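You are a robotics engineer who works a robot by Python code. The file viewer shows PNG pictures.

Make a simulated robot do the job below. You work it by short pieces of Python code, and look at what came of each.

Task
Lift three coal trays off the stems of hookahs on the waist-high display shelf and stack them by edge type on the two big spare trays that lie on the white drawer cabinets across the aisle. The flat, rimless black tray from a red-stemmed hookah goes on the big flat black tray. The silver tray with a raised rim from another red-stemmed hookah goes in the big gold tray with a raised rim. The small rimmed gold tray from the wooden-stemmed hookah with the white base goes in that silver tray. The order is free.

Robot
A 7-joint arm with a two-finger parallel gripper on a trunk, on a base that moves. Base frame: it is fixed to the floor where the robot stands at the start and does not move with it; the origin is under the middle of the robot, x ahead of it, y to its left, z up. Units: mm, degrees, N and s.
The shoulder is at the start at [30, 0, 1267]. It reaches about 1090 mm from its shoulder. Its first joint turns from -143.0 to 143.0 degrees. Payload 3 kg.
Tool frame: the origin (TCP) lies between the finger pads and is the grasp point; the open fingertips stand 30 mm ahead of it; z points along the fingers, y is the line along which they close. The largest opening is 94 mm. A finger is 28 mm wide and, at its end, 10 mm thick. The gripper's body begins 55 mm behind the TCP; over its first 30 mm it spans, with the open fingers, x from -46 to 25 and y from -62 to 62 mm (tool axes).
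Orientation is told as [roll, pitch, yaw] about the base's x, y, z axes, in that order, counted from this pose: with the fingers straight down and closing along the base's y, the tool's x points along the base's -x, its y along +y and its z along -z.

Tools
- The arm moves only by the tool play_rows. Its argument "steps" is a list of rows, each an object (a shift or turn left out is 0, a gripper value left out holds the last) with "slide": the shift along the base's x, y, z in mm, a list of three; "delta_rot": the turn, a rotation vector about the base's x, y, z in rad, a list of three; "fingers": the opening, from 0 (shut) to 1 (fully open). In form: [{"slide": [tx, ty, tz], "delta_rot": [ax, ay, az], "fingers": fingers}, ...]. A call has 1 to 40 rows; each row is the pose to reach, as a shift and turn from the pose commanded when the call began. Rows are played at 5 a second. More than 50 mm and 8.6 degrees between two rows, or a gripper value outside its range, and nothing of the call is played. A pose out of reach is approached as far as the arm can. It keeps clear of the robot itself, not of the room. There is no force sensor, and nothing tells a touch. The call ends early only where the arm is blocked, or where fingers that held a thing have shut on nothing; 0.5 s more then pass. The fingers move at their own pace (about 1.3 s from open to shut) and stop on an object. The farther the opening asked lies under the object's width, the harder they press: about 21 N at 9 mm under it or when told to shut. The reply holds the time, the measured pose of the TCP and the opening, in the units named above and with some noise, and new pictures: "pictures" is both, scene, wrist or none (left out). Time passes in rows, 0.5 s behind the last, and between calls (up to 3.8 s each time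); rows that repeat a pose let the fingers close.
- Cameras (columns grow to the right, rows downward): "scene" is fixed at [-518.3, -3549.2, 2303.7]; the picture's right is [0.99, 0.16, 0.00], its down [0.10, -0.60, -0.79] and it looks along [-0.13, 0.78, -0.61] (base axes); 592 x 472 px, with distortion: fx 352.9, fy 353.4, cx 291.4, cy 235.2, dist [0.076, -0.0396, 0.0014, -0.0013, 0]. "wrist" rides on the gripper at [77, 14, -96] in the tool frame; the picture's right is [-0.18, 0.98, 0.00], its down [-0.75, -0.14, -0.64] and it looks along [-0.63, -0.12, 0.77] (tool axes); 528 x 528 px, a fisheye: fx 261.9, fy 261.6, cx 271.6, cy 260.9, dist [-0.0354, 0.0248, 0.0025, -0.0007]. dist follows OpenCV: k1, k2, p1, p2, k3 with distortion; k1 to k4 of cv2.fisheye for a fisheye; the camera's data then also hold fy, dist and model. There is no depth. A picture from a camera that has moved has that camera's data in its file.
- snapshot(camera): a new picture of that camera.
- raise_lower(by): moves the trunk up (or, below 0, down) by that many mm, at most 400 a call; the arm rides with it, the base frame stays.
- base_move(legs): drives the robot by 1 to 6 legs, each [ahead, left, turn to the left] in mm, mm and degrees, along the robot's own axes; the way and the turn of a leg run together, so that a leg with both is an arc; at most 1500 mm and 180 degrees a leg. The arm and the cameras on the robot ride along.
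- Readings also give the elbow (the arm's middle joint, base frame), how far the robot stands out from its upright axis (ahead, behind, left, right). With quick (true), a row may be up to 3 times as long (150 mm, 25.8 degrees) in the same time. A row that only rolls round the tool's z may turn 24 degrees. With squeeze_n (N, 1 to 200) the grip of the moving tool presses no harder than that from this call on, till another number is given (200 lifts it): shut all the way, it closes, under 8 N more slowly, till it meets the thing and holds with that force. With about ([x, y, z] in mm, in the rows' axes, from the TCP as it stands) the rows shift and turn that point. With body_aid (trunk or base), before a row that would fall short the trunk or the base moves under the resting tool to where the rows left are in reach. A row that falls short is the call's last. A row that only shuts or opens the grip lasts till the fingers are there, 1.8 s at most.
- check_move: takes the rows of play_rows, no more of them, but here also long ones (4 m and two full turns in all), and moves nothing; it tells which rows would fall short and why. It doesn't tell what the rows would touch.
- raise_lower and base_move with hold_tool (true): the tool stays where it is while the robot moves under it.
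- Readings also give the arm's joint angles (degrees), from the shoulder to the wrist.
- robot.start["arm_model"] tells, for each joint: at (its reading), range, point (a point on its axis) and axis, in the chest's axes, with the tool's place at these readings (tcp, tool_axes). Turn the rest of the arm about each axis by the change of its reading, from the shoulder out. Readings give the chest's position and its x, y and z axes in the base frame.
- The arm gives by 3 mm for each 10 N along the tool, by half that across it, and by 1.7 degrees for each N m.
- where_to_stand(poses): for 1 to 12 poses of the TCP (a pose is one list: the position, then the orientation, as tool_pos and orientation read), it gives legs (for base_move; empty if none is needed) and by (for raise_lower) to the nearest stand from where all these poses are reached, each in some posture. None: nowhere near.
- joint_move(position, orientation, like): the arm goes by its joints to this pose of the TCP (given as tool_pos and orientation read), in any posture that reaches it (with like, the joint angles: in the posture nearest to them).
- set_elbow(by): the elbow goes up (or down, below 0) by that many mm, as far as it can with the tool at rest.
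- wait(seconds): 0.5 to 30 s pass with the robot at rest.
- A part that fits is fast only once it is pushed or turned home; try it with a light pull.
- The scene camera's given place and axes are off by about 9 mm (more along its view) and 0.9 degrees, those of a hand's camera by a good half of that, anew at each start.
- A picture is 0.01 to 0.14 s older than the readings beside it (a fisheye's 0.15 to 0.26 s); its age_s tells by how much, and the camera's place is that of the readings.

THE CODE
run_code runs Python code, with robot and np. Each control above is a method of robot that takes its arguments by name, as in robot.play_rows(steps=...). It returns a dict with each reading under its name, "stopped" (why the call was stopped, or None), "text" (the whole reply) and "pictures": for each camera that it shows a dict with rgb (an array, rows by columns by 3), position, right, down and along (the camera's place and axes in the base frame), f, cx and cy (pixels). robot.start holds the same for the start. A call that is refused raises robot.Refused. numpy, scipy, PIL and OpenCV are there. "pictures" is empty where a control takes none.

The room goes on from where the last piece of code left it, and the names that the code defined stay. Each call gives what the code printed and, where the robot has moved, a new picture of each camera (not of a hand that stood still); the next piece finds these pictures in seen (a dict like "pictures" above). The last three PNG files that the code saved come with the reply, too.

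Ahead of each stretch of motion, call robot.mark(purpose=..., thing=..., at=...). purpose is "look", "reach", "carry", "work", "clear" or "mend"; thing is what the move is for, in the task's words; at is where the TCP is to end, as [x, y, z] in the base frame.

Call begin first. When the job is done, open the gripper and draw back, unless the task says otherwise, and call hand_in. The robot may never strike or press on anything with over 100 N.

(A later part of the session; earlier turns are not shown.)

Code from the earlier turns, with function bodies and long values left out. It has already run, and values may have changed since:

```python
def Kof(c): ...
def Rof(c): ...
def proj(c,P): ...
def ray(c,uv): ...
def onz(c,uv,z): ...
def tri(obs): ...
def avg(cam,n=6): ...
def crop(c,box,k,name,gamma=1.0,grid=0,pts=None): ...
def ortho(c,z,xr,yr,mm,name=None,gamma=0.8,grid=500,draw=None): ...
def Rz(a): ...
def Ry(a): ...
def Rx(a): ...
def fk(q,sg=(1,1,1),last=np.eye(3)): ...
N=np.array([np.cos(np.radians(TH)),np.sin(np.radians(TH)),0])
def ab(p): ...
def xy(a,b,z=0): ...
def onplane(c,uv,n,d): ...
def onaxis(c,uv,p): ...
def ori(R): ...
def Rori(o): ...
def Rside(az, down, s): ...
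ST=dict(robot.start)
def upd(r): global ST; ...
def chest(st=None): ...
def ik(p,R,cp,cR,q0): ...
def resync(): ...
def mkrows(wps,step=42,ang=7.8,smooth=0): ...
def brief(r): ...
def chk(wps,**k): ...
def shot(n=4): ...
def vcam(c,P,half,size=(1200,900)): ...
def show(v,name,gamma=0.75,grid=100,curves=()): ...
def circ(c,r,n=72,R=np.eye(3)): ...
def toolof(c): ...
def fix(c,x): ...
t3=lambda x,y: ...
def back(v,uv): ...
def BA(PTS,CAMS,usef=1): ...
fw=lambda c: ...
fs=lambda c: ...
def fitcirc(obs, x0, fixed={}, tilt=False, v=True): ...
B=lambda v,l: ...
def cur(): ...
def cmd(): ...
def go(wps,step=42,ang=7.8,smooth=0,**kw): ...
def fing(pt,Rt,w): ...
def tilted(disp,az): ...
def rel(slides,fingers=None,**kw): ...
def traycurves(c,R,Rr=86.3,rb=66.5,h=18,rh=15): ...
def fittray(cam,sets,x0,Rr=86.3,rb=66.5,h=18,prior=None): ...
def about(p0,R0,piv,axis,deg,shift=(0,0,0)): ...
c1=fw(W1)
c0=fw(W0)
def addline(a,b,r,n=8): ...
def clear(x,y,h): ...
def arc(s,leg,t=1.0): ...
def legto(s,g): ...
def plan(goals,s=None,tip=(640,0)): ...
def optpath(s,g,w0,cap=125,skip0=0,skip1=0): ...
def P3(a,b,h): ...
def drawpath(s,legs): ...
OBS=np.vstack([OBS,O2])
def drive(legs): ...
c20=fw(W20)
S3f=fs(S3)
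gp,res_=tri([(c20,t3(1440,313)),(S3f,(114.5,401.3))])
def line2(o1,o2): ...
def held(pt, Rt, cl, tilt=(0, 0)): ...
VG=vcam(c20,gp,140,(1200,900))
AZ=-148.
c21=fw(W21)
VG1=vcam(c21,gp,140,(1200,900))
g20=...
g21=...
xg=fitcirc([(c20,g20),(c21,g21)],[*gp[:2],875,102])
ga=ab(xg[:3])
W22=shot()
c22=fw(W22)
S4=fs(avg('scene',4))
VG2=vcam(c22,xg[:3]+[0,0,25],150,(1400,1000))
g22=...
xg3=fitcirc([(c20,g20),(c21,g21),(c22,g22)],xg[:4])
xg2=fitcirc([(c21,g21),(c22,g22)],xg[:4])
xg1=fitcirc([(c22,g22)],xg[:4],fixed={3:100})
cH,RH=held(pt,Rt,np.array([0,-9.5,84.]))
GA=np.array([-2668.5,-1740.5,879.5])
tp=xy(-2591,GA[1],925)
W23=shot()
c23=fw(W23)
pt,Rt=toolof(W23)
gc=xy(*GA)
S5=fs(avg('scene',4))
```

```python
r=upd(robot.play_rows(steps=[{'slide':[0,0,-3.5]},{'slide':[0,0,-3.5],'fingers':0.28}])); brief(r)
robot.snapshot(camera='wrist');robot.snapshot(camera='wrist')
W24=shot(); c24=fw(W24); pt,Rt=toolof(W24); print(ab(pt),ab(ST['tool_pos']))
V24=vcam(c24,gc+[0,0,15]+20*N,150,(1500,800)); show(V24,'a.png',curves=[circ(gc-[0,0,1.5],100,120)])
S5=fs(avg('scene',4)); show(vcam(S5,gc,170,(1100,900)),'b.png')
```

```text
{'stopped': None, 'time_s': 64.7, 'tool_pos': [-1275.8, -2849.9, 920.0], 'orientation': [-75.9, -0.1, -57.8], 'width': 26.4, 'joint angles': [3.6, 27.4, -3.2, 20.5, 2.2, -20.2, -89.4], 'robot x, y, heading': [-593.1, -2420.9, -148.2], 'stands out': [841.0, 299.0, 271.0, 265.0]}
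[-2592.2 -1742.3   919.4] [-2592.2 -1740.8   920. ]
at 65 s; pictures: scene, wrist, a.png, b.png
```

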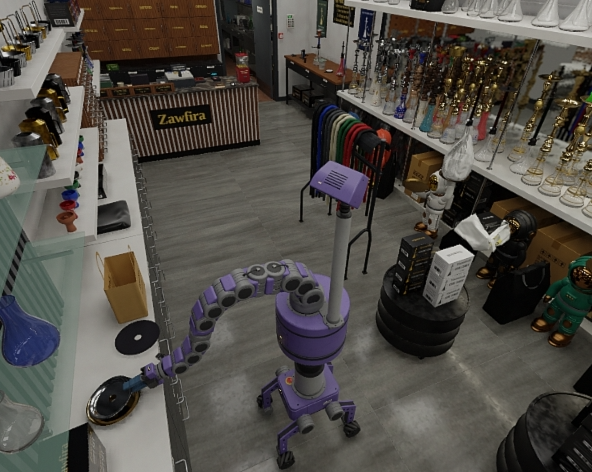

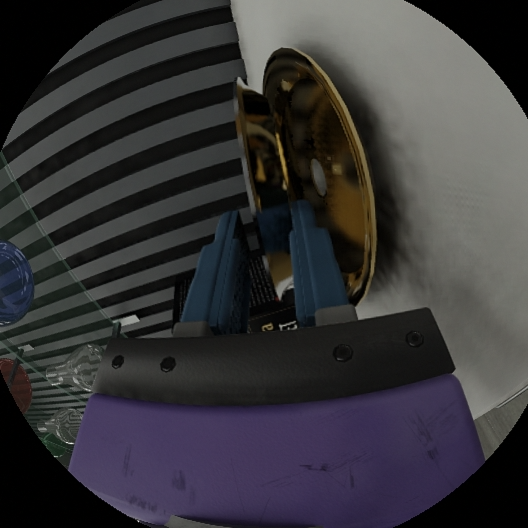

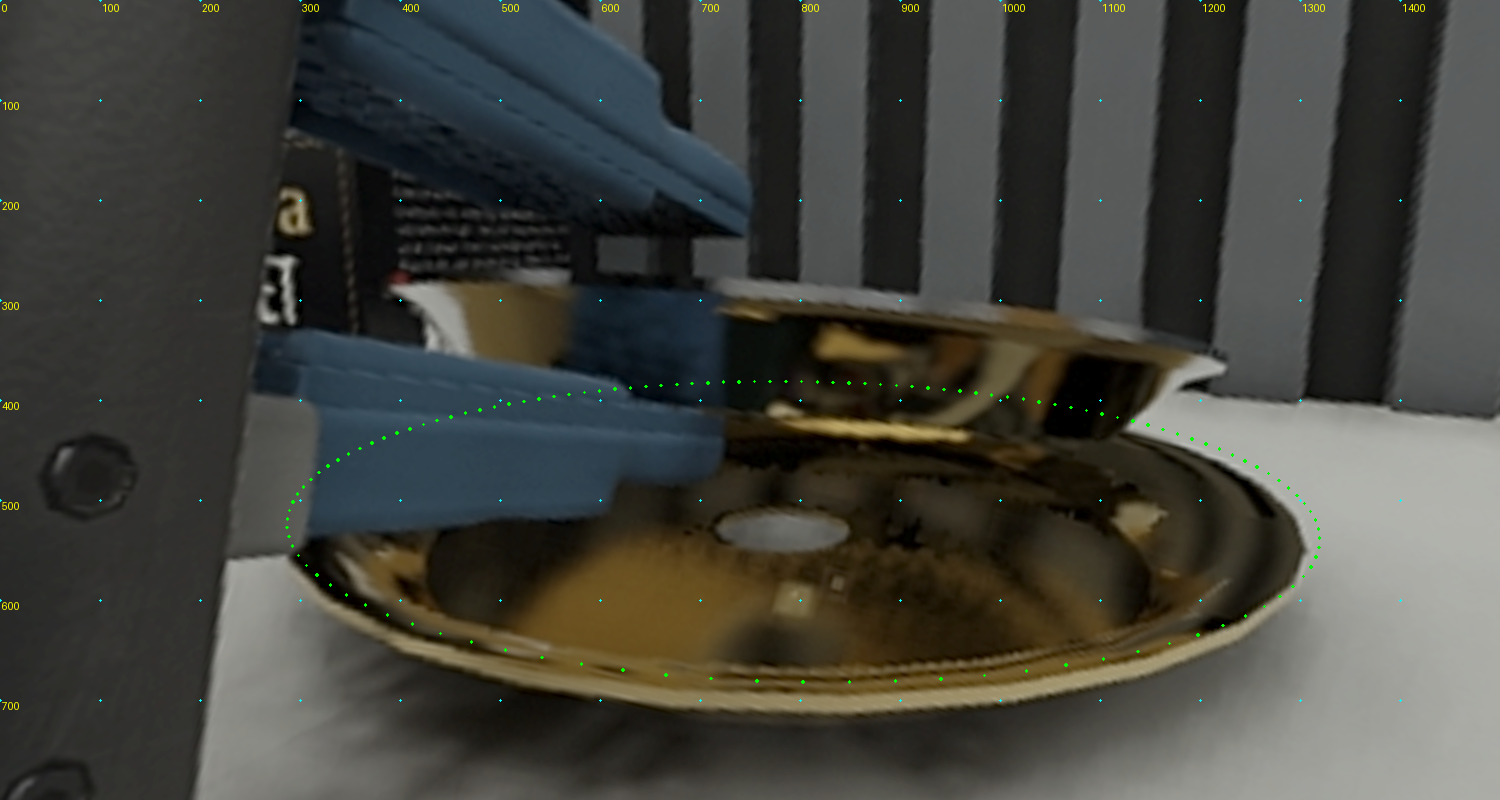

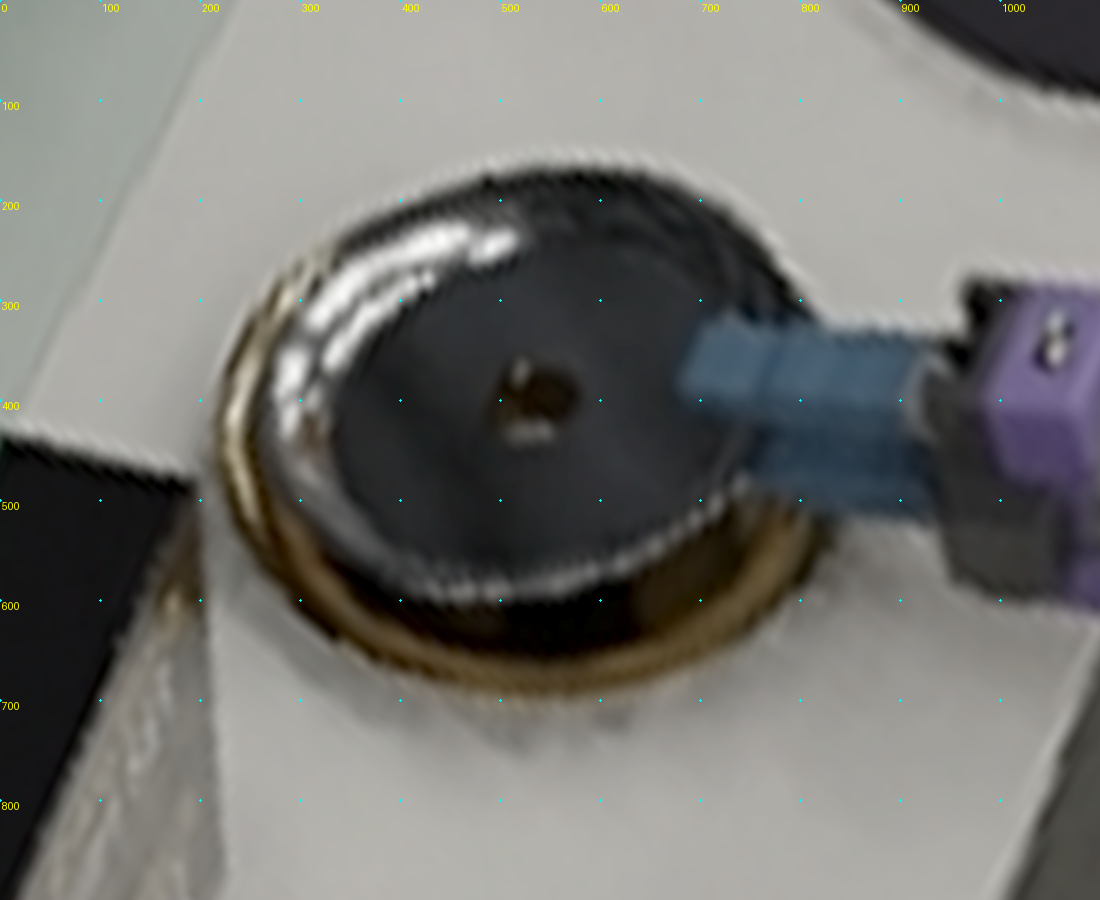

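```python
def Ltip(p,R,w): return p+R@[0,w/2,30]
def fromL(L,R,w): return np.array(L)-R@[0,w/2,30]
p0,R0=cur(); L0=Ltip(p0,R0,26.4); print(ab(L0))
L1=L0+3*N; L1[2]=886
wp=[]
for t in np.linspace(0,1,6)[1:]:
    th=14+28*t; w=26.4+(52-26.4)*t; R=Rside(AZ,th,-1); wp.append((fromL(L0+(L1-L0)*t,R,w),R,w/94))
wp.append((wp[-1][0]+18*N+[0,0,1],R,52/94,6))
chk(wp)
robot.mark(purpose='clear',thing='silver tray with a raised rim',at=[float(x) for x in wp[-1][0]])
r=go(wp)
robot.snapshot(camera='wrist');robot.snapshot(camera='wrist')
W25=shot(); c25=fw(W25); pt,Rt=toolof(W25); print(ab(Ltip(pt,Rt,52)))
V25=vcam(c25,gc+[0,0,15]+20*N,150,(1500,900)); show(V25,'a.png',curves=[circ(gc-[0,0,1.5],100,120)])
S5=fs(avg('scene',4)); show(vcam(S5,gc,170,(1100,900)),'b.png')
```

```text
[-2618.  -1742.5   899.3]
9 every row is in reach
{'stopped': None, 'time_s': 67.0, 'tool_pos': [-1275.5, -2849.5, 928.2], 'orientation': [-48.2, -0.3, -58.2], 'width': 51.8, 'joint angles': [3.9, 24.5, -3.5, 17.9, 2.1, -4.5, -88.5], 'robot x, y, heading': [-593.1, -2420.9, -148.2], 'stands out': [852.0, 299.0, 271.0, 265.0]}
  err [-0.4  1.9  2.1] [-0.3  0.  -0.3]
[-2596.5 -1740.8   889.1]
at 67 s; pictures: scene, wrist, a.png, b.png
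```

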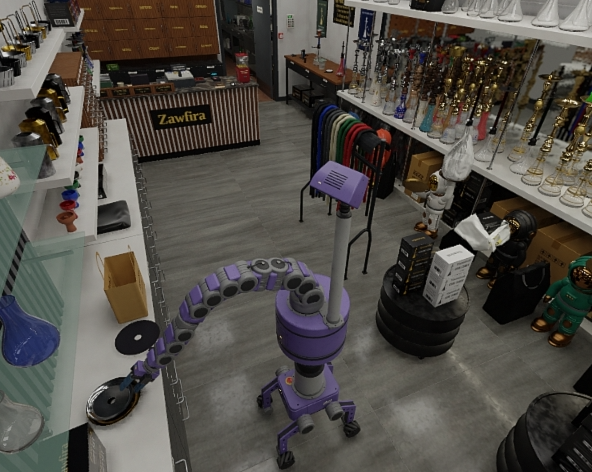

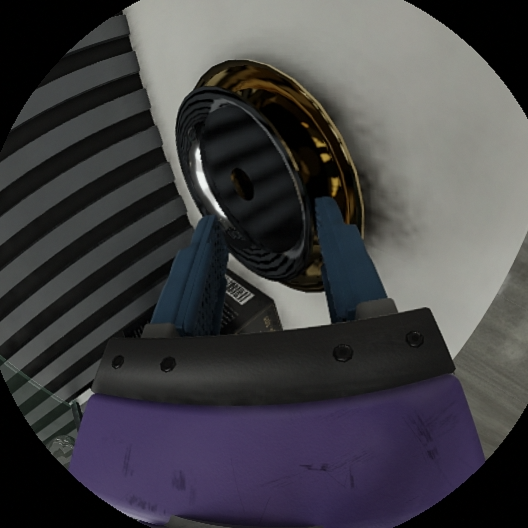

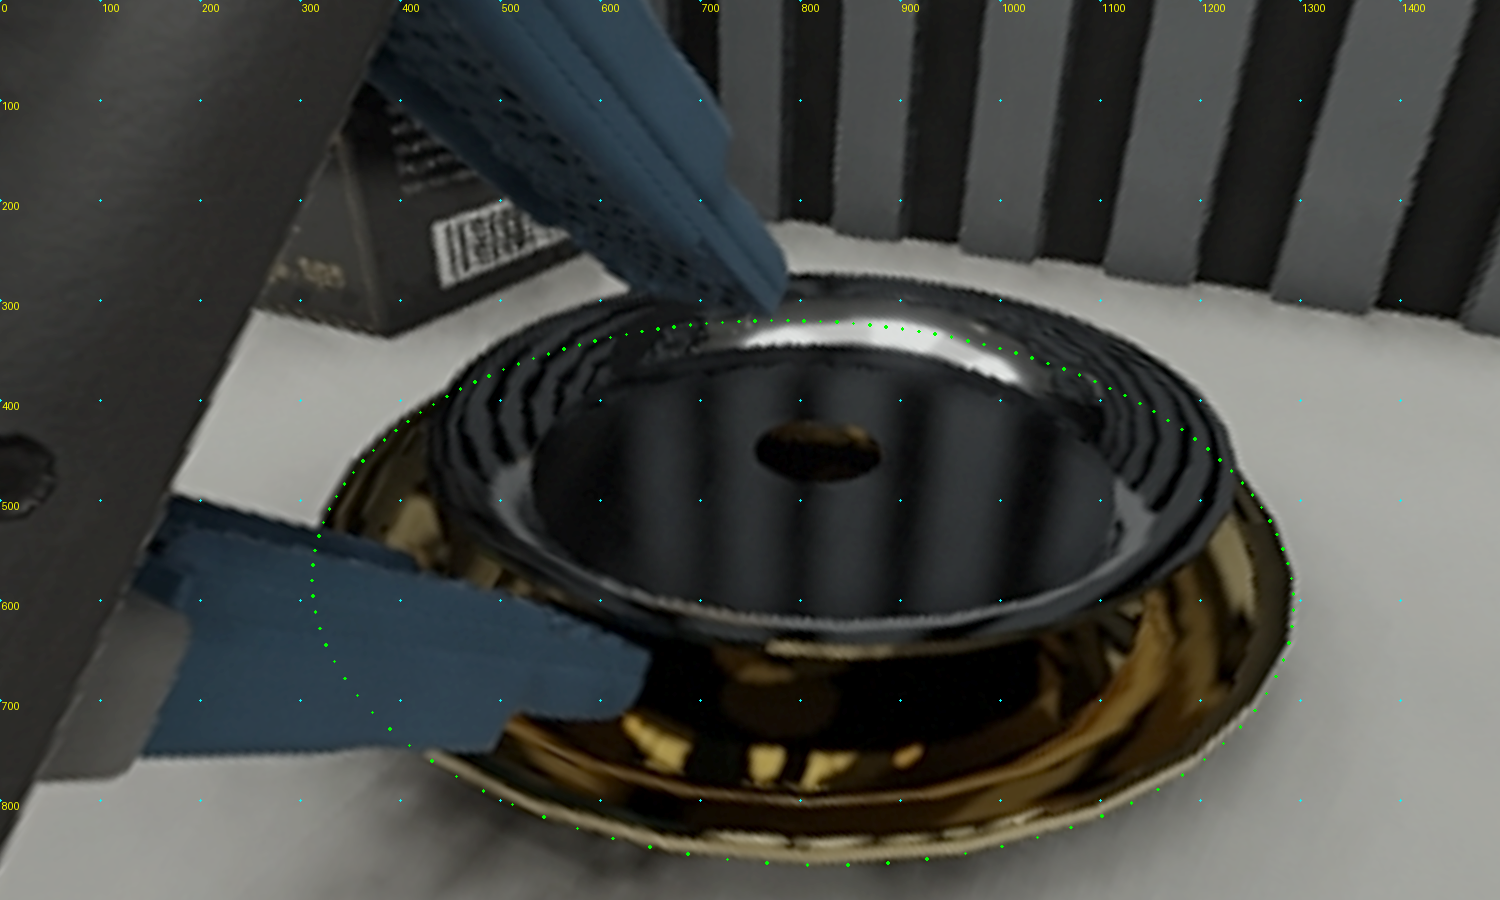

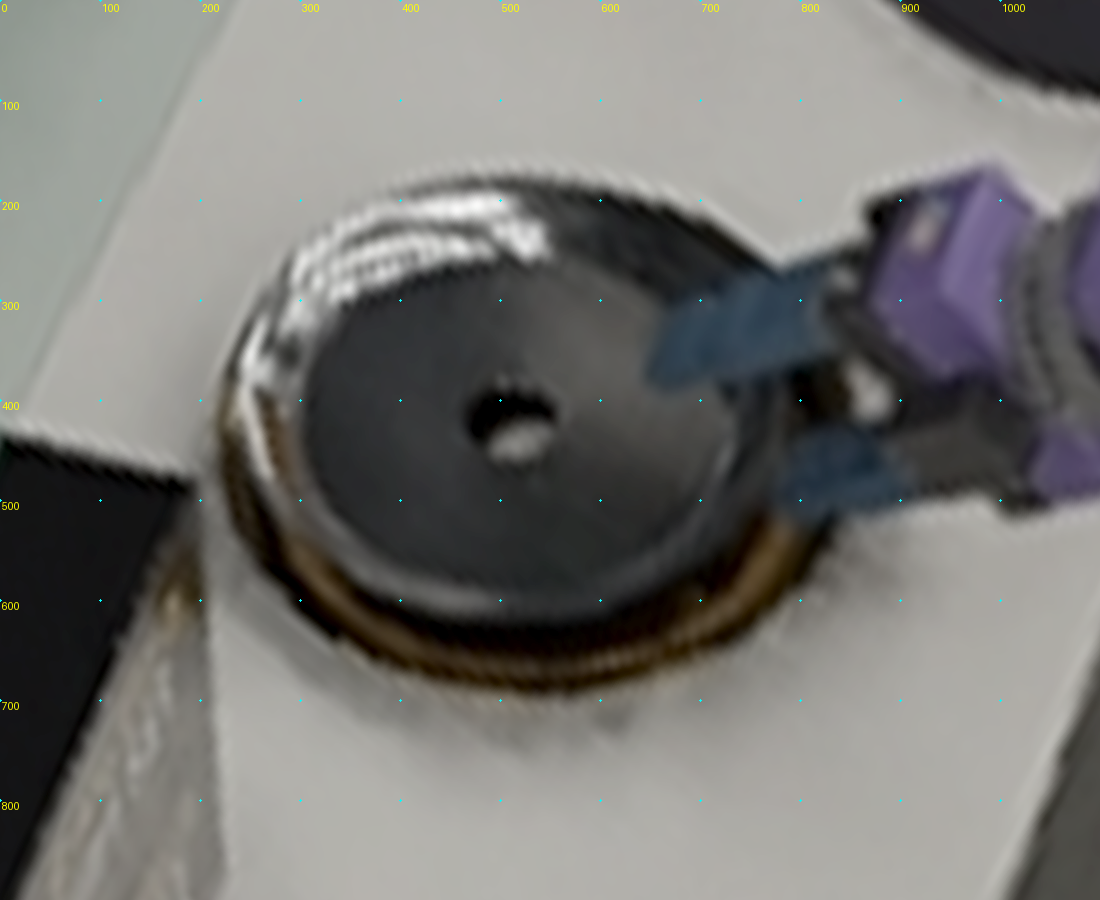

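```python
p0,R0=cur()
robot.mark(purpose='clear',thing='silver tray with a raised rim',at=[float(x) for x in xy(-2490,-1742,1020)])
r=go([(p0+20*N+[0,0,3],R0,None,10),(p0+50*N+[0,0,30],R0,None,22),(xy(-2490,-1742,1020),Rside(AZ,32,-1),None,36)])
W26=shot(); c26=fw(W26)
V26=vcam(c26,gc+[0,0,5],140,(1400,900)); show(V26,'a.png',curves=[circ(gc-[0,0,1.5],100,120)])
S6=fs(avg('scene',6)); VS6=vcam(S6,gc,150,(1100,900)); show(VS6,'b.png')
wh=tri([(S3f,(417.5,123)),(c0,(490,88))]); print(wh,ab(wh[0]))
print(ab(onz(S3f,[(417.5,123.5),(407.5,119.5),(399,115),(424,128)],805)))
print([ab(onaxis(S3f,u_,xy(640,470))) for u_ in [(423,100),(431,65),(433,55)]])
```

```text
{'stopped': None, 'time_s': 69.0, 'tool_pos': [-1191.5, -2797.1, 1018.6], 'orientation': [-57.9, 0.2, -58.2], 'width': 51.8, 'joint angles': [0.8, 17.1, -2.0, 28.6, 0.9, -14.6, -87.5], 'robot x, y, heading': [-593.1, -2420.8, -148.2], 'stands out': [751.0, 299.0, 271.0, 265.0]}
  err [-1.7 -1.9 -2.7] [ 0.3  0.  -0.2]
(array([298.8, 718.4, 822.6]), array([8.6, 8.6])) [634.1 450.9 822.6]
[[660.3 465.  805. ]
 [640.1 622.1 805. ]
 [646.  794.5 805. ]
 [633.8 320.1 805. ]]
[array([ 654.6,  456.4, 1071.4]), array([ 654.7,  456.3, 1424.8]), array([ 652.8,  458.1, 1518.2])]
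at 69 s; pictures: scene, wrist, a.png, b.png
```

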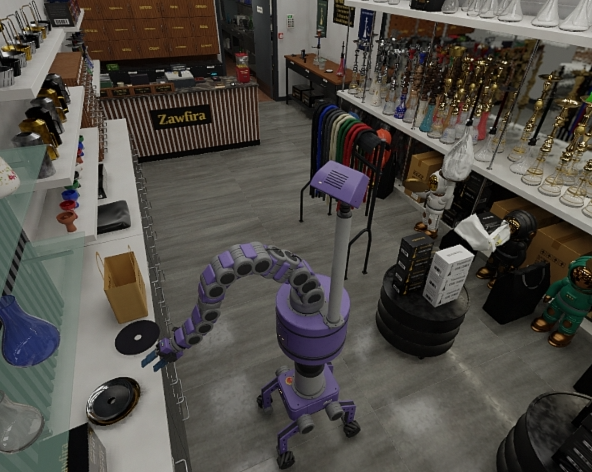

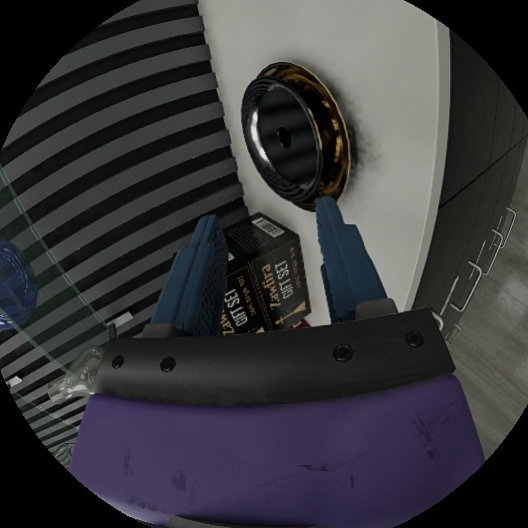

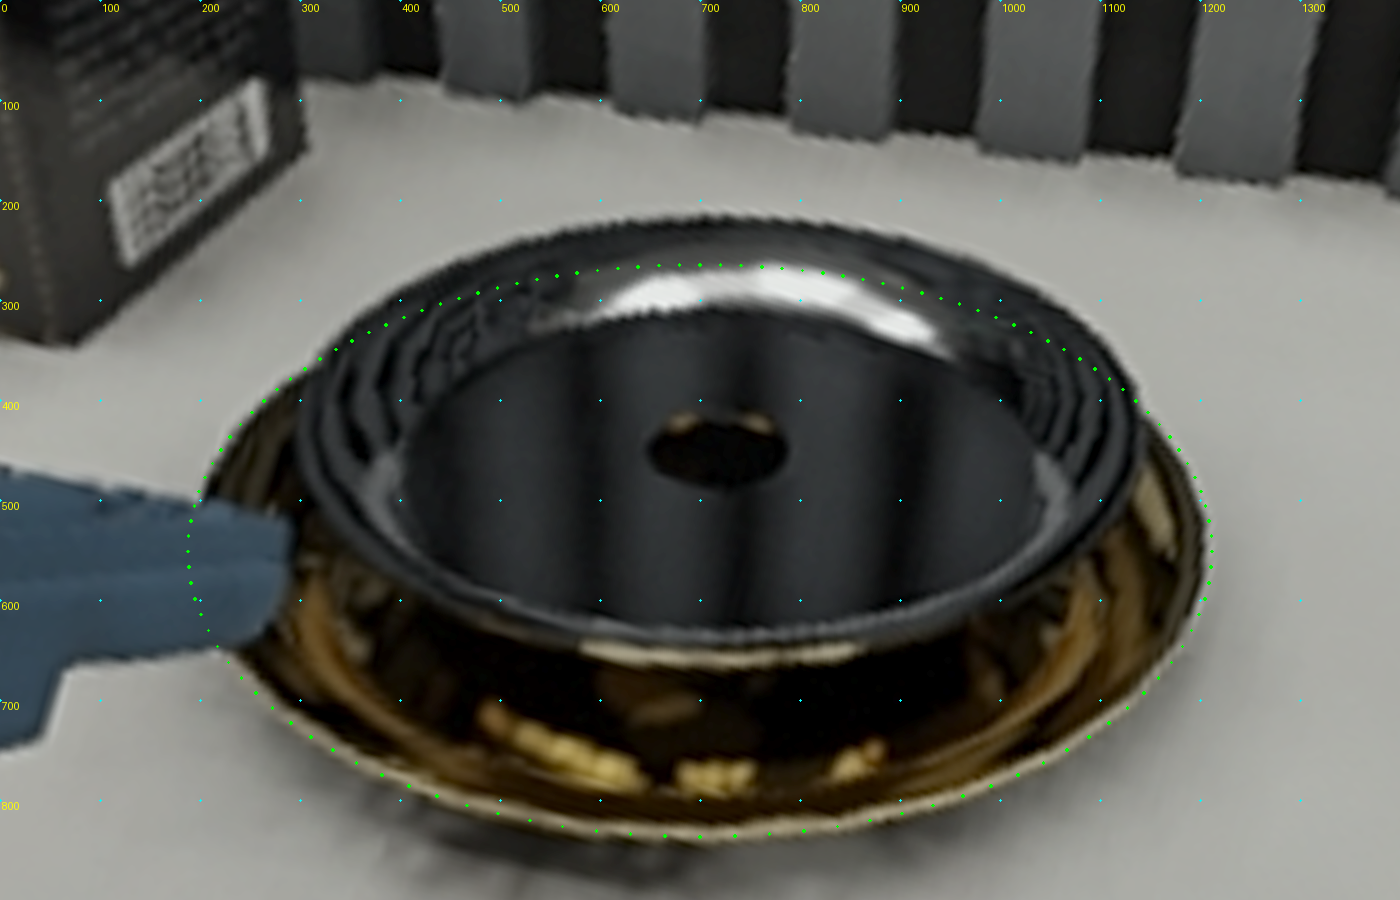

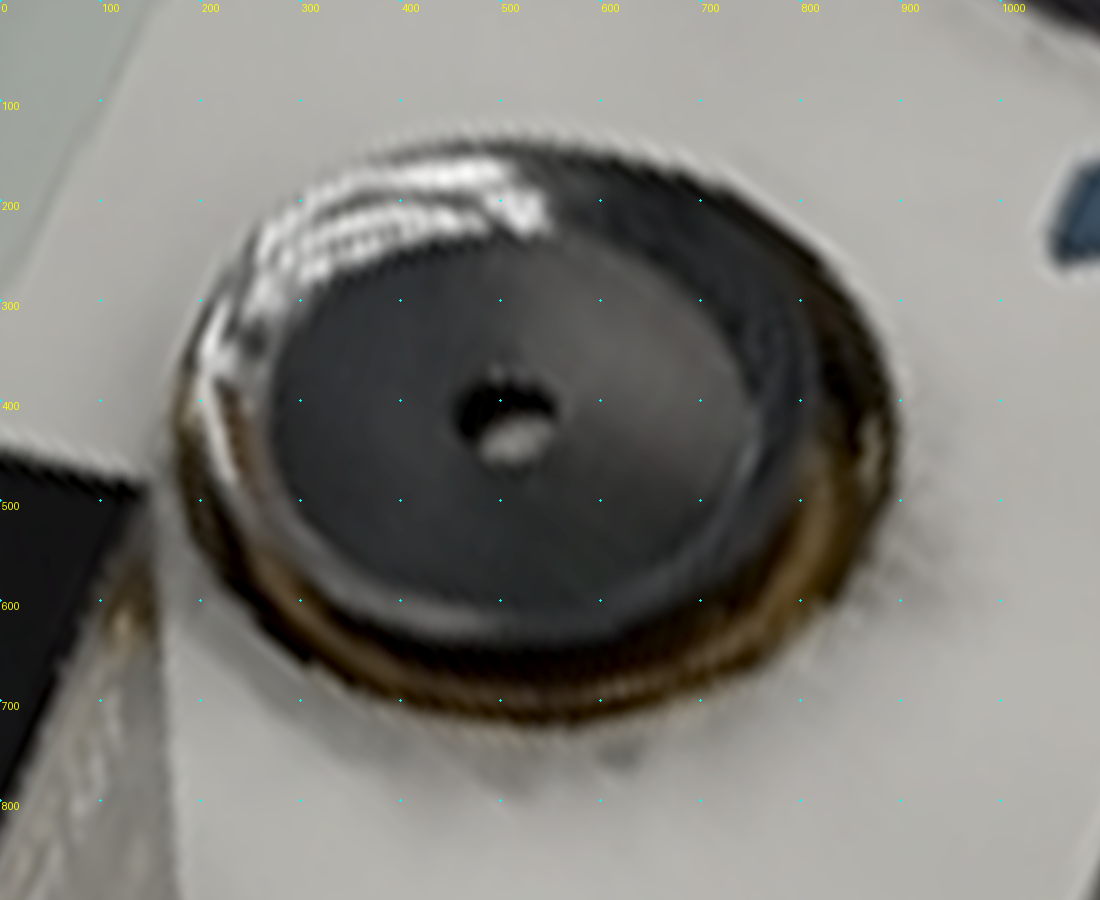

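```python
s26=B(V26,[(295,430),(1146,430),(730,215),(720,645),(480,248),(960,253),(400,568),(1040,572),(360,320),(1080,322),(560,630),(880,631)])
s25=B(V25,[(427,460),(1235,470),(830,272),(840,646),(600,295),(1060,302),(520,573),(1140,590),(480,352),(1180,368),(680,631),(1000,632)])
xs_=fitcirc([(c26,s26),(c25,s25)],[*gc[:2],895,86.3],fixed={3:86.3},tilt=True); print(ab(xs_[:3]))
r=go([(xy(-2440,-1742,1160),Rside(AZ,26,-1),0.45),(xy(-2360,-1742,1330),Rside(AZ,21,-1)),(xy(-2245,-1742,1540),Rside(AZ,16,-1))],smooth=1,step=46)
BACK=[P3(-1650,-600,-100),P3(-1480,450,-55),P3(-1080,800,-18),P3(-600,830,12)]
legs=plan(BACK,tip=(500,0))
```

```text
circle [-1351.9 -2897.6   893.7    86.3    -0.4     0.5] rms px 1.13
[-2681.9 -1740.9   893.7]
{'stopped': None, 'time_s': 72.0, 'tool_pos': [-980.5, -2667.8, 1544.0], 'orientation': [-73.9, 0.2, -57.9], 'width': 42.3, 'joint angles': [-1.0, -9.1, 0.6, 30.7, -8.3, 3.5, -82.7], 'robot x, y, heading': [-593.0, -2420.8, -148.2], 'stands out': [496.0, 300.0, 271.0, 265.0]}
  err [ 2.4 -1.7  3.2] [ 0.3 -0.   0.2]
[ -603.4 -1015.6    48.2] -> (-1081, -1383, -100) clear 252 [  150. -1570.] at [ -717.7 -1868.3  -124.9] tip a -2286..-1983
[-1073.5  -196.1    45. ] -> (-1494, -403, -55) clear 210 [-917.1 -272. ] at [-1246.9  -733.2   -72.1] tip a -1984..-1454
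[-182.1  509.6   37. ] -> (-1340, 106, -18) clear 97 [-917.1 -272. ] at [-1396.9  -222.8   -41. ] tip a -1454..-759
[380.1 303.5  30. ] -> (-949, 386, 12) clear 124 [-724.4 -252.2] at [-1146.7   205.9    -4.6] tip a -759..-130
at 72 s; pictures: scene, wrist
```

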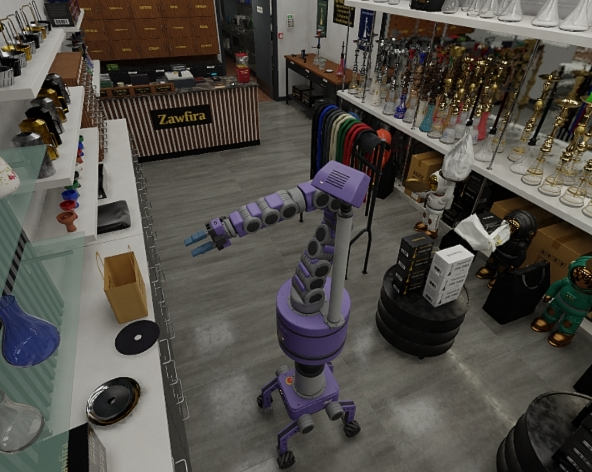

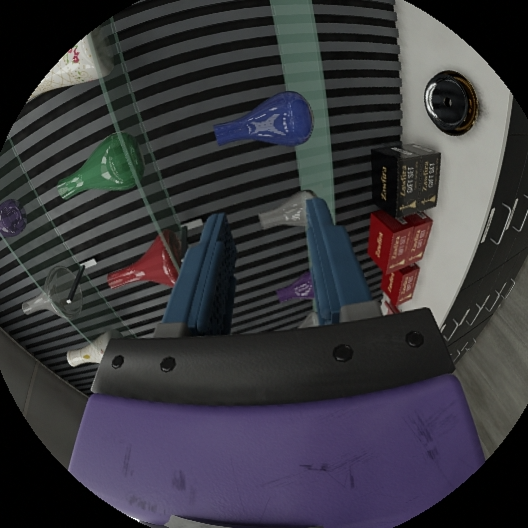

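```python
robot.mark(purpose='reach',thing='small rimmed gold tray',at=[250,725,1430])
BACK=[P3(-1650,-600,-100),P3(-1500,480,-55),P3(-1080,840,-18),P3(-600,850,10)]
r=drive(plan(BACK[:2],tip=(500,0)))
r=drive(plan(BACK[2:],tip=(500,0)))
W27=shot(); c27=fw(W27)
V27=vcam(c27,xy(650,460,1250),650,(1500,1300)); show(V27,'a.png')
```

```text
[ -603.4 -1015.6    48.2] -> (-1081, -1383, -100) clear 252 [  150. -1570.] at [ -717.7 -1868.3  -124.9] tip a -2286..-1983
[-1095.7  -224.8    45. ] -> (-1526, -388, -55) clear 216 [-917.1 -272. ] at [-1246.9  -754.6   -73.6] tip a -1984..-1474
{'stopped': None, 'time_s': 83.2, 'tool_pos': [-1287.9, -805.4, 1543.3], 'orientation': [-74.1, -0.1, 38.3], 'width': 42.3, 'joint angles': [-0.9, -9.1, 0.7, 30.8, -8.3, 3.4, -82.7], 'robot x, y, heading': [-1572.1, -445.9, -52.0], 'stands out': [496.0, 296.0, 268.0, 266.0]}
[-165.6  609.9   34. ] -> (-1361, 140, -18) clear 148 [-917.1 -272. ] at [-1442.5  -219.5   -37.9] tip a -1517..-759
[386.5 293.3  28. ] -> (-959, 403, 10) clear 156 [-724.4 -252.2] at [-1165.    233.3    -5.4] tip a -759..-136
{'stopped': None, 'time_s': 89.7, 'tool_pos': [-513.4, 484.2, 1544.3], 'orientation': [-74.0, -0.1, 100.8], 'width': 42.3, 'joint angles': [-1.0, -9.1, 0.7, 30.8, -8.3, 3.4, -82.6], 'robot x, y, heading': [-962.6, 399.8, 10.3], 'stands out': [496.0, 295.0, 264.0, 268.0]}
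at 90 s; pictures: scene, wrist, a.png
```

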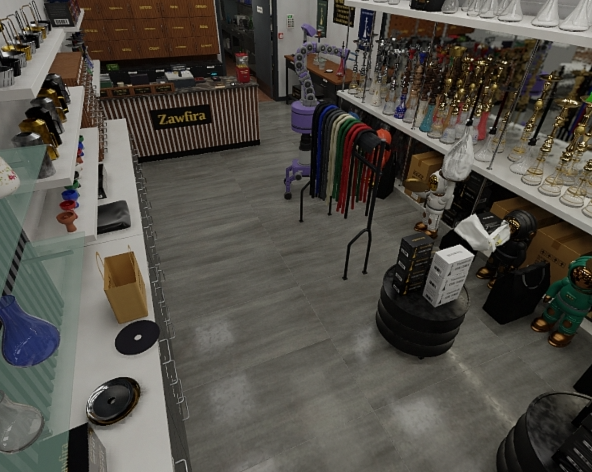

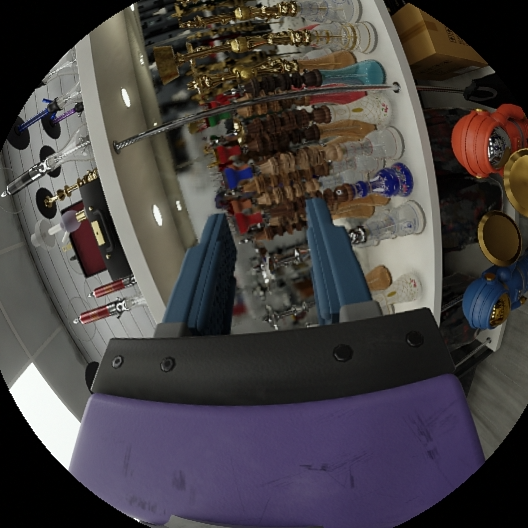

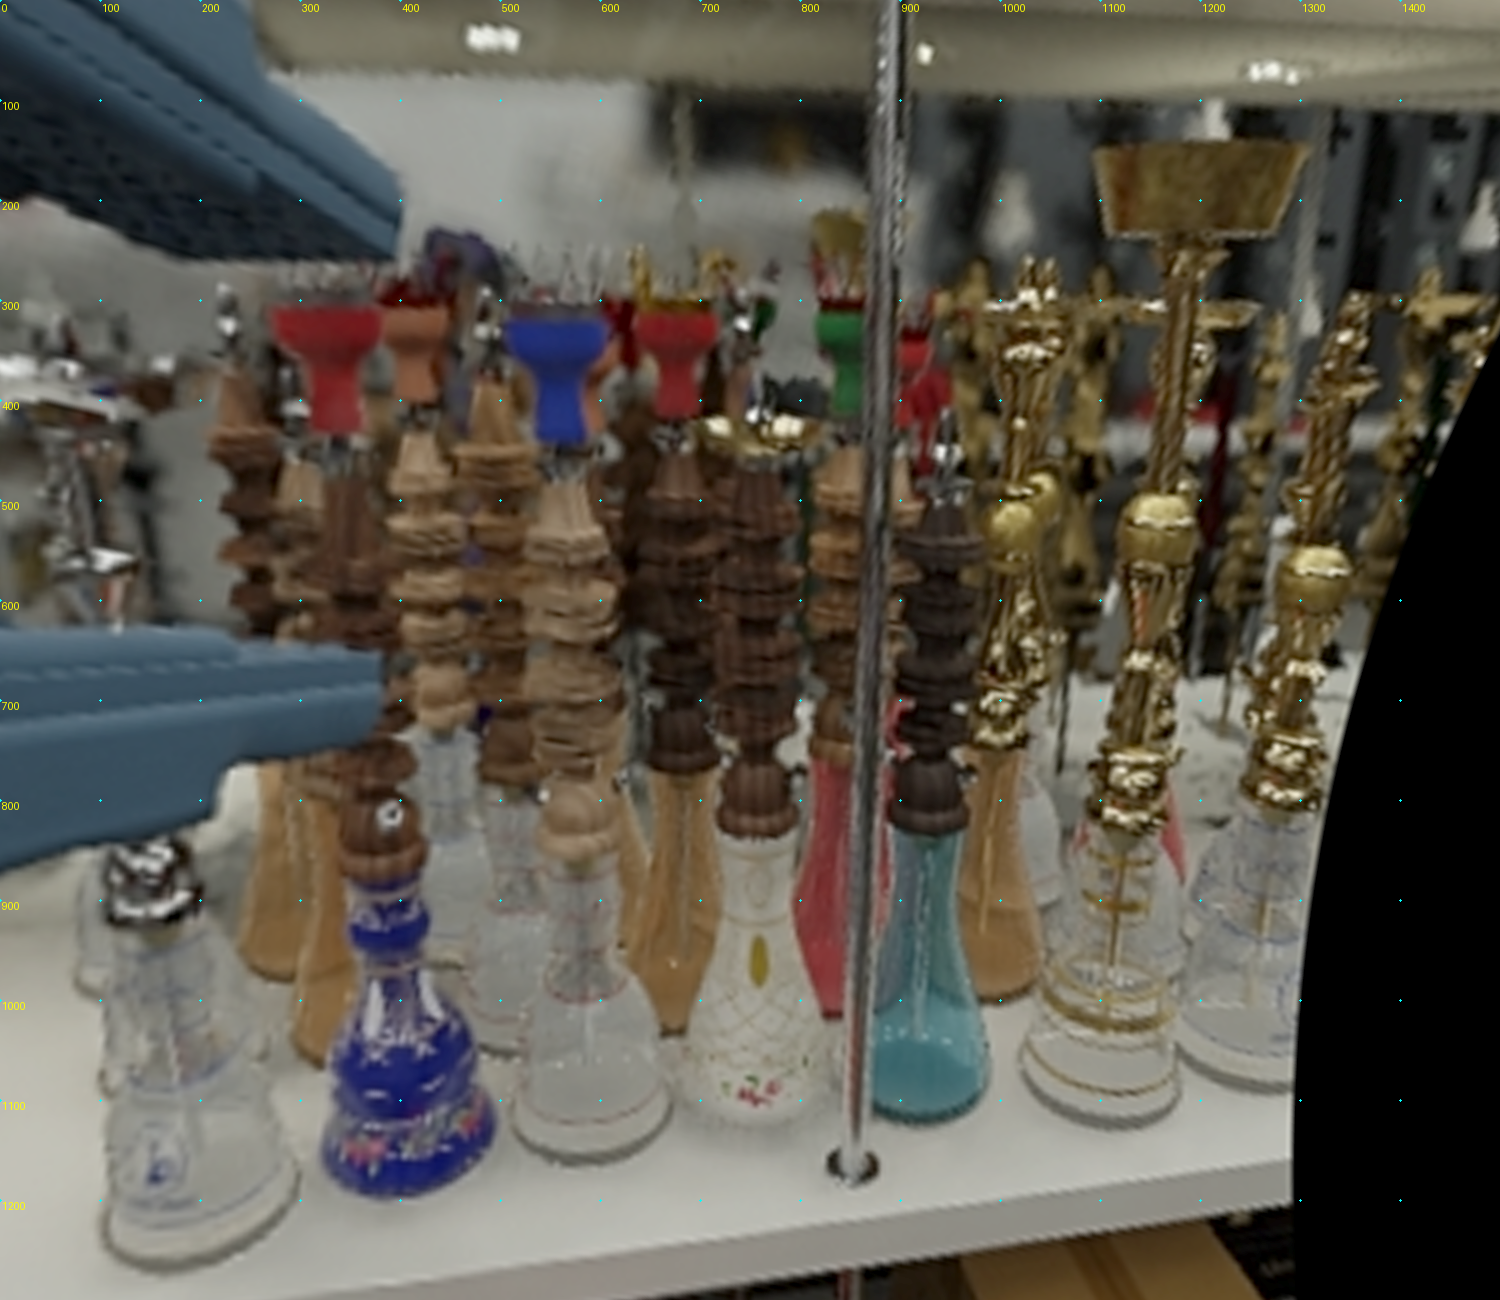

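```python
def T2(uv27,uvS): 
    p,e=tri([(c27,back(V27,uv27)),(S3f,uvS)]); return p,ab(p),e
print('tray',T2((757,432),(431.5,65)))
print('white neck',T2((758,835),(423,99.5)))
print('blue bowl',T2((557,335),(422,55)))
print('teal neck',T2((926,828),(431,103.5)))
print('pole',T2((853,1165),(412.5,128)))
print('orange head',tri([(c27,(481,144)),(c1,(434,252)),(S3f,(383,138))]))
print('upper tray',tri([(c27,(499,237)),(c1,(451,286))]))
print('blue head',tri([(c27,(486,305)),(c1,(462,322))]))
print('low tray edge',onz(c27,[(503,182),(520,150),(525,215)],533))
cp,cR=chest()
for st_ in [(-520,430,0),(-560,480,5)]:
    cR2=Rz(st_[2]); cp2=np.array([st_[0],st_[1],cp[2]]); print(st_,clear(*st_))
    for p in [(262,733,1430),(262,733,1520),(120,720,1430),(120,720,1530)]:
        print(ik(p,Rside(5,2,-1),cp2,cR2,[0,0,0,25,0,-5,-90]))
ptx=toolof(W26)[0]; Rtx=toolof(W26)[1]
box=np.array([(x,y,z) for x in(-46,25) for y in np.linspace(-62,62,15) for z in(-55,-85)])@Rtx.T+ptx
show(vcam(S6,ptx-60*Rtx[:,2],200,(1000,900)),'a.png',curves=[box,circ(W26['position'],10,20)])
crop(W27,(400,60,528,360),5,'b.png',0.6,20)
```

```text
tray (array([ 318.1,  731.6, 1430.7]), array([ 657.4,  451.8, 1430.7]), array([5.3, 5.3]))
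white neck (array([ 309.8,  727.7, 1076. ]), array([ 648.4,  452.9, 1076. ]), array([2.6, 2.6]))
blue bowl (array([ 221.9,  858.4, 1504.9]), array([ 643. ,  610.4, 1504.9]), array([10.7, 10.7]))
teal neck (array([ 374.1,  587.1, 1078. ]), array([ 628.3,  299.7, 1078. ]), array([2.2, 2.2]))
pole (array([244.1, 610.8, 797.8]), array([530.7, 388.6, 797.8]), array([0.5, 0.5]))
orange head (array([-69.9, 730.1, 611.2]), array([19.1,  5.3, 21.8]))
upper tray (array([-301.6, 1068.7,  513. ]), array([3.7, 3.7]))
blue head (array([-469.4, 1327.7,  596.6]), array([6.2, 6.2]))
low tray edge [[-207.8  835.8  533. ]
 [-221.7  678.9  533. ]
 [-357.2  882.3  533. ]]
(-520, 430, 0) (np.float64(-70.0), array([-250.,  710.]))
(array([ -30.2,   13.9,    0.4,   16.6,   58.9,   -9.7, -145. ]), np.float64(0.043966480867201785))
(array([ -28.9,   13.4,   -0.5,   13.4,   84. ,   -8.1, -172. ]), np.float64(9.420557881676075))
(array([ -34.1,    6.5,   -4.7,   26.3,   53.4,  -13.5, -124. ]), np.float64(0.020341379586650797))
(array([ -36.6,    5.4,   -0.9,   22.4,   70.8,  -11.4, -153.9]), np.float64(0.04039618907515086))
(-560, 480, 5) (np.float64(-80.808346018181), array([-334.,  772.]))
(array([ -19. ,   14.8,    0.7,   15.3,   54. ,   -7.5, -142.2]), np.float64(0.05221929384491719))
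(array([ -17.5,   14.3,   -0.4,   12.4,   83.2,   -5.9, -172. ]), np.float64(13.627041199349971))
(array([ -20. ,    6.8,   -5.1,   25.9,   41.9,  -11.9, -114.9]), np.float64(0.016855668760687278))
(array([ -20.6,    5.8,   -3. ,   22. ,   65. ,   -8.1, -146. ]), np.float64(0.049659880651969496))
at 90 s; pictures: a.png, b.png
```

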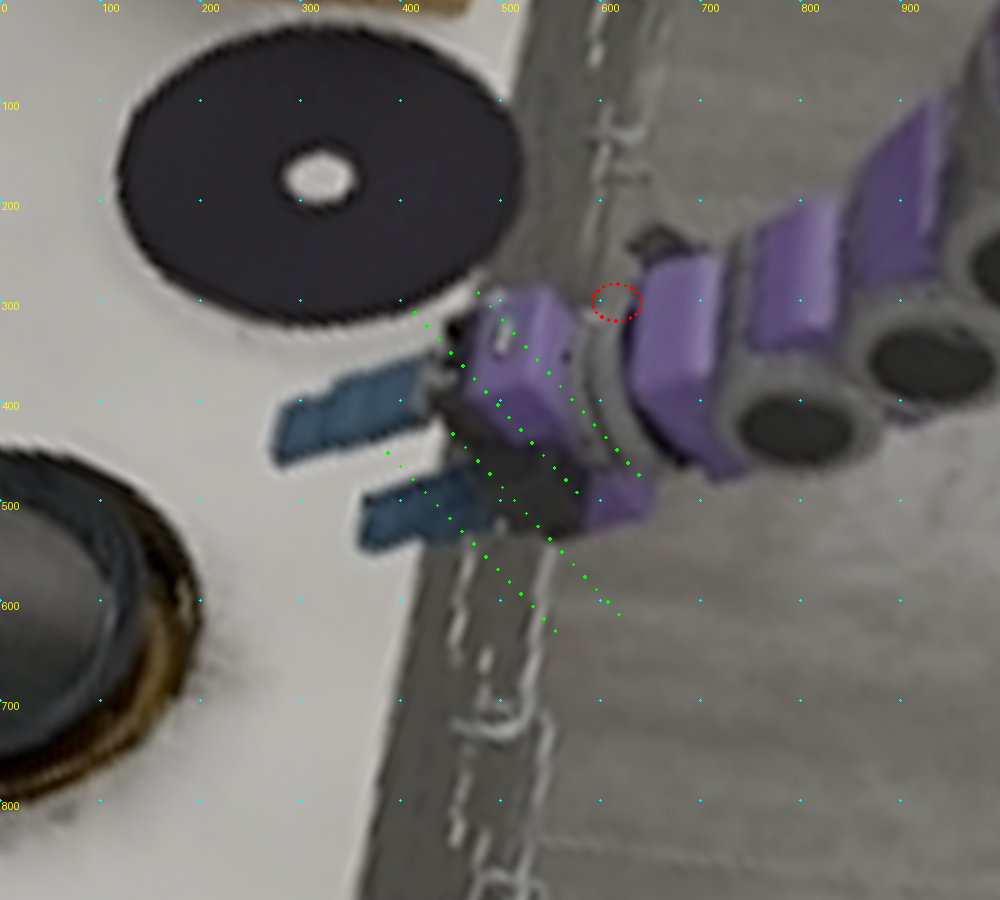

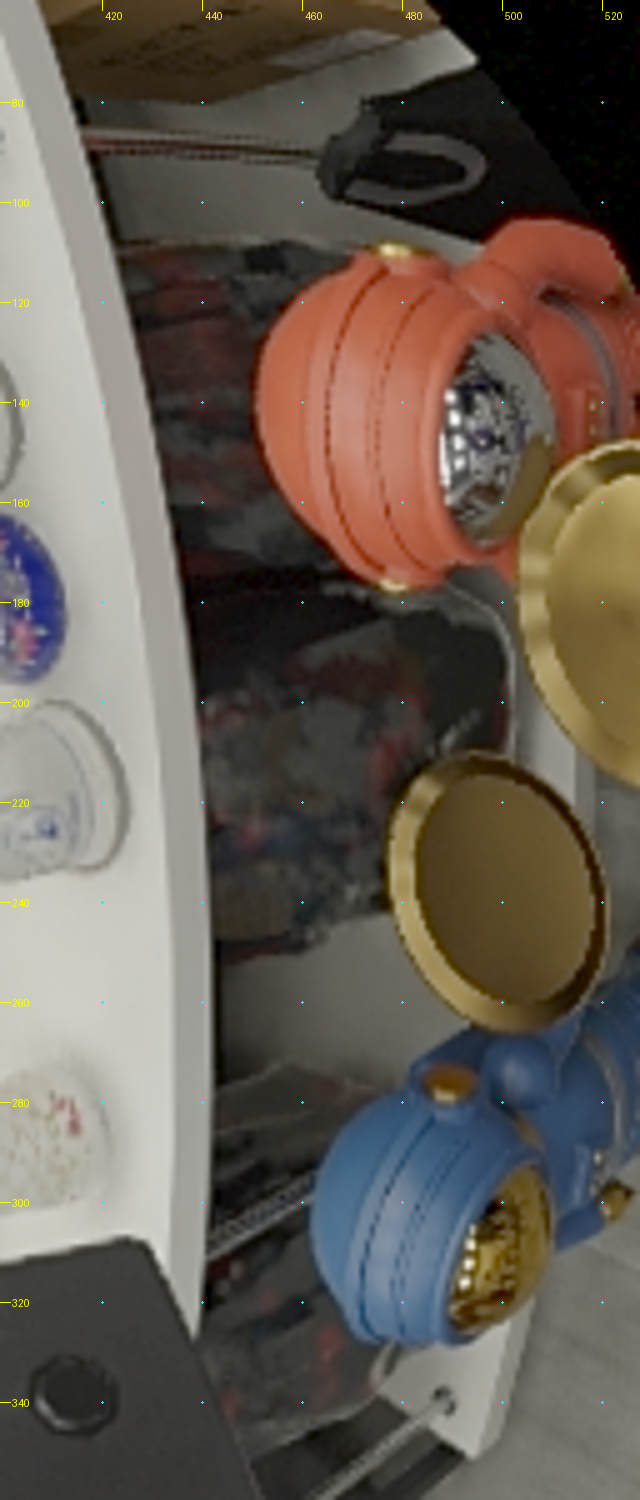

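```python
keep=~(((OBS[:,0]==-334)|(OBS[:,0]==-250))); OBS=np.vstack([OBS[keep],[(-200,770,15)]])
for st_ in [(-585,520,-2),(-570,540,-15)]:
    cR2=Rz(st_[2]); cp2=np.array([st_[0],st_[1],cp[2]]); print(st_,clear(*st_))
    for p in [(265,725,1430),(265,725,1520),(120,710,1430),(120,710,1530)]:
        print(ik(p,Rside(7,2,-1),cp2,cR2,[0,0,0,25,0,-5,-90]))
legs=plan([(-585,520,-8)],tip=(500,0))
r=drive(legs)
W28=shot(); c28=fw(W28)
V28=vcam(c28,(315,730,1440),230,(1400,1000)); show(V28,'a.png')
```

```text
(-585, 520, -2) (np.float64(73.55890427430387), array([-150.,  760.]))
(array([ -18.7,   15.5,   -0.5,   14.3,   42.3,   -5.1, -130.2]), np.float64(0.05587247084294401))
(array([ -18.7,   15. ,   -0.2,   11.5,   82.6,   -3.2, -172. ]), np.float64(15.881187995492612))
(array([ -19.3,    6.8,   -4.7,   25.9,   25. ,  -10.9, -101.8]), np.float64(0.01043304660711547))
(array([ -8.2,   5.5, -12.7,  21.3,  32.8,  -3.3, -97.7]), np.float64(0.036147397457701715))
(-570, 540, -15) (np.float64(41.277726019147366), array([-150.,  760.]))
(array([ -27.8,   14.3,   -2.9,   16. ,   34.2,   -5.7, -118.4]), np.float64(0.03658739701879401))
(array([-10.3,  14.4, -13.6,   9.8, -36.8,   3.7, -33.8]), np.float64(0.06396638018835628))
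(array([-31.4,   5.9,  -5.1,  27. ,  21.8, -11.3, -98. ]), np.float64(0.00966567595061204))
(array([-23.1,   4.6, -10.9,  22.7,  25.6,  -4.1, -93.7]), np.float64(0.021664855294143855))
[381.6 113.1 -18.3] -> (-585, 520, -8) clear 61 [-150.  760.] at [-585.  520.   -8.] tip a -140..162
{'stopped': None, 'time_s': 92.5, 'tool_pos': [-136.5, 460.0, 1545.8], 'orientation': [-74.1, 0.0, 82.6], 'width': 42.3, 'joint angles': [-0.9, -9.1, 0.7, 30.8, -8.3, 3.4, -82.6], 'robot x, y, heading': [-592.1, 521.2, -8.1], 'stands out': [496.0, 293.0, 270.0, 262.0]}
at 93 s; pictures: scene, wrist, a.png
```

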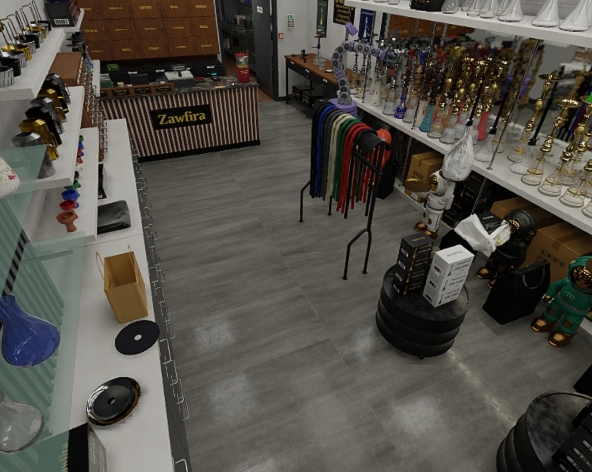

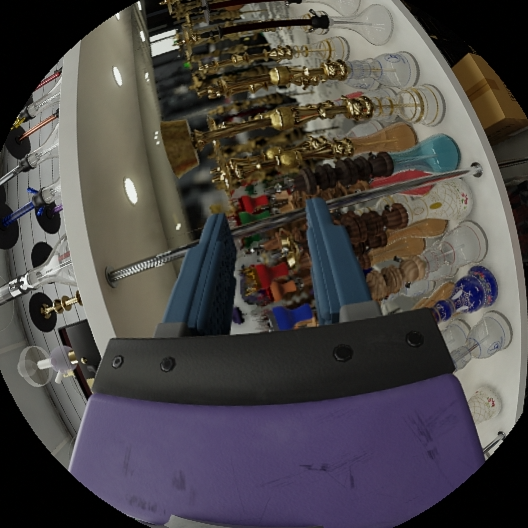

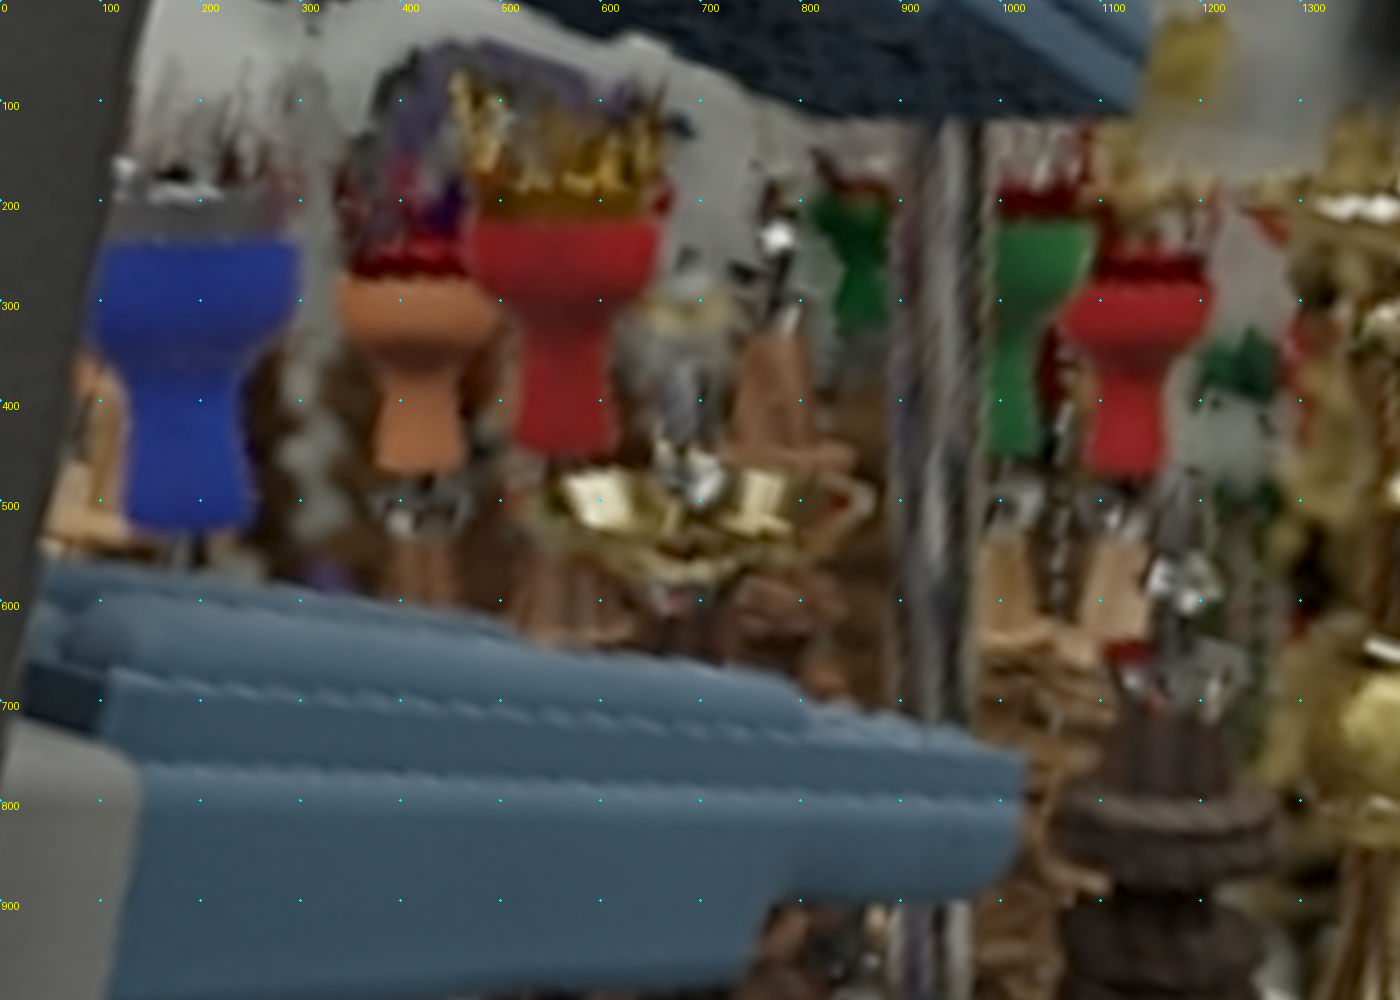

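```python
A2=8.; u2=np.array([np.cos(np.radians(A2)),np.sin(np.radians(A2)),0]); Cg=np.array([314,730,1432.])
wp=[((-40,640,1530),Rside(5,16,-1),0.42),(Cg-230*u2+[0,0,70],Rside(A2,15,-1),0.42)]
chk(wp+[(Cg-130*u2+[0,0,5],Rside(A2,5,-1)),(Cg-58*u2+[0,0,-8],Rside(A2,1,-1))],smooth=1)
r=go(wp,smooth=1,step=40)
W29=shot(); c29=fw(W29)
V29=vcam(c29,Cg,130,(1400,1000)); show(V29,'a.png')
show(vcam(c29,Cg+[0,0,30],330,(1400,1000)),'b.png')
```

```text
13 every row is in reach
{'stopped': None, 'time_s': 94.9, 'tool_pos': [87.0, 697.4, 1503.7], 'orientation': [-75.0, 0.0, 97.9], 'width': 39.0, 'joint angles': [-16.9, 4.1, -9.1, 21.7, -2.0, 2.1, -69.6], 'robot x, y, heading': [-592.1, 521.2, -8.1], 'stands out': [686.0, 293.0, 298.0, 262.0]}
  err [ 1.6 -0.9  1. ] [-0.1 -0.1 -0.1]
at 95 s; pictures: scene, wrist, a.png, b.png
```

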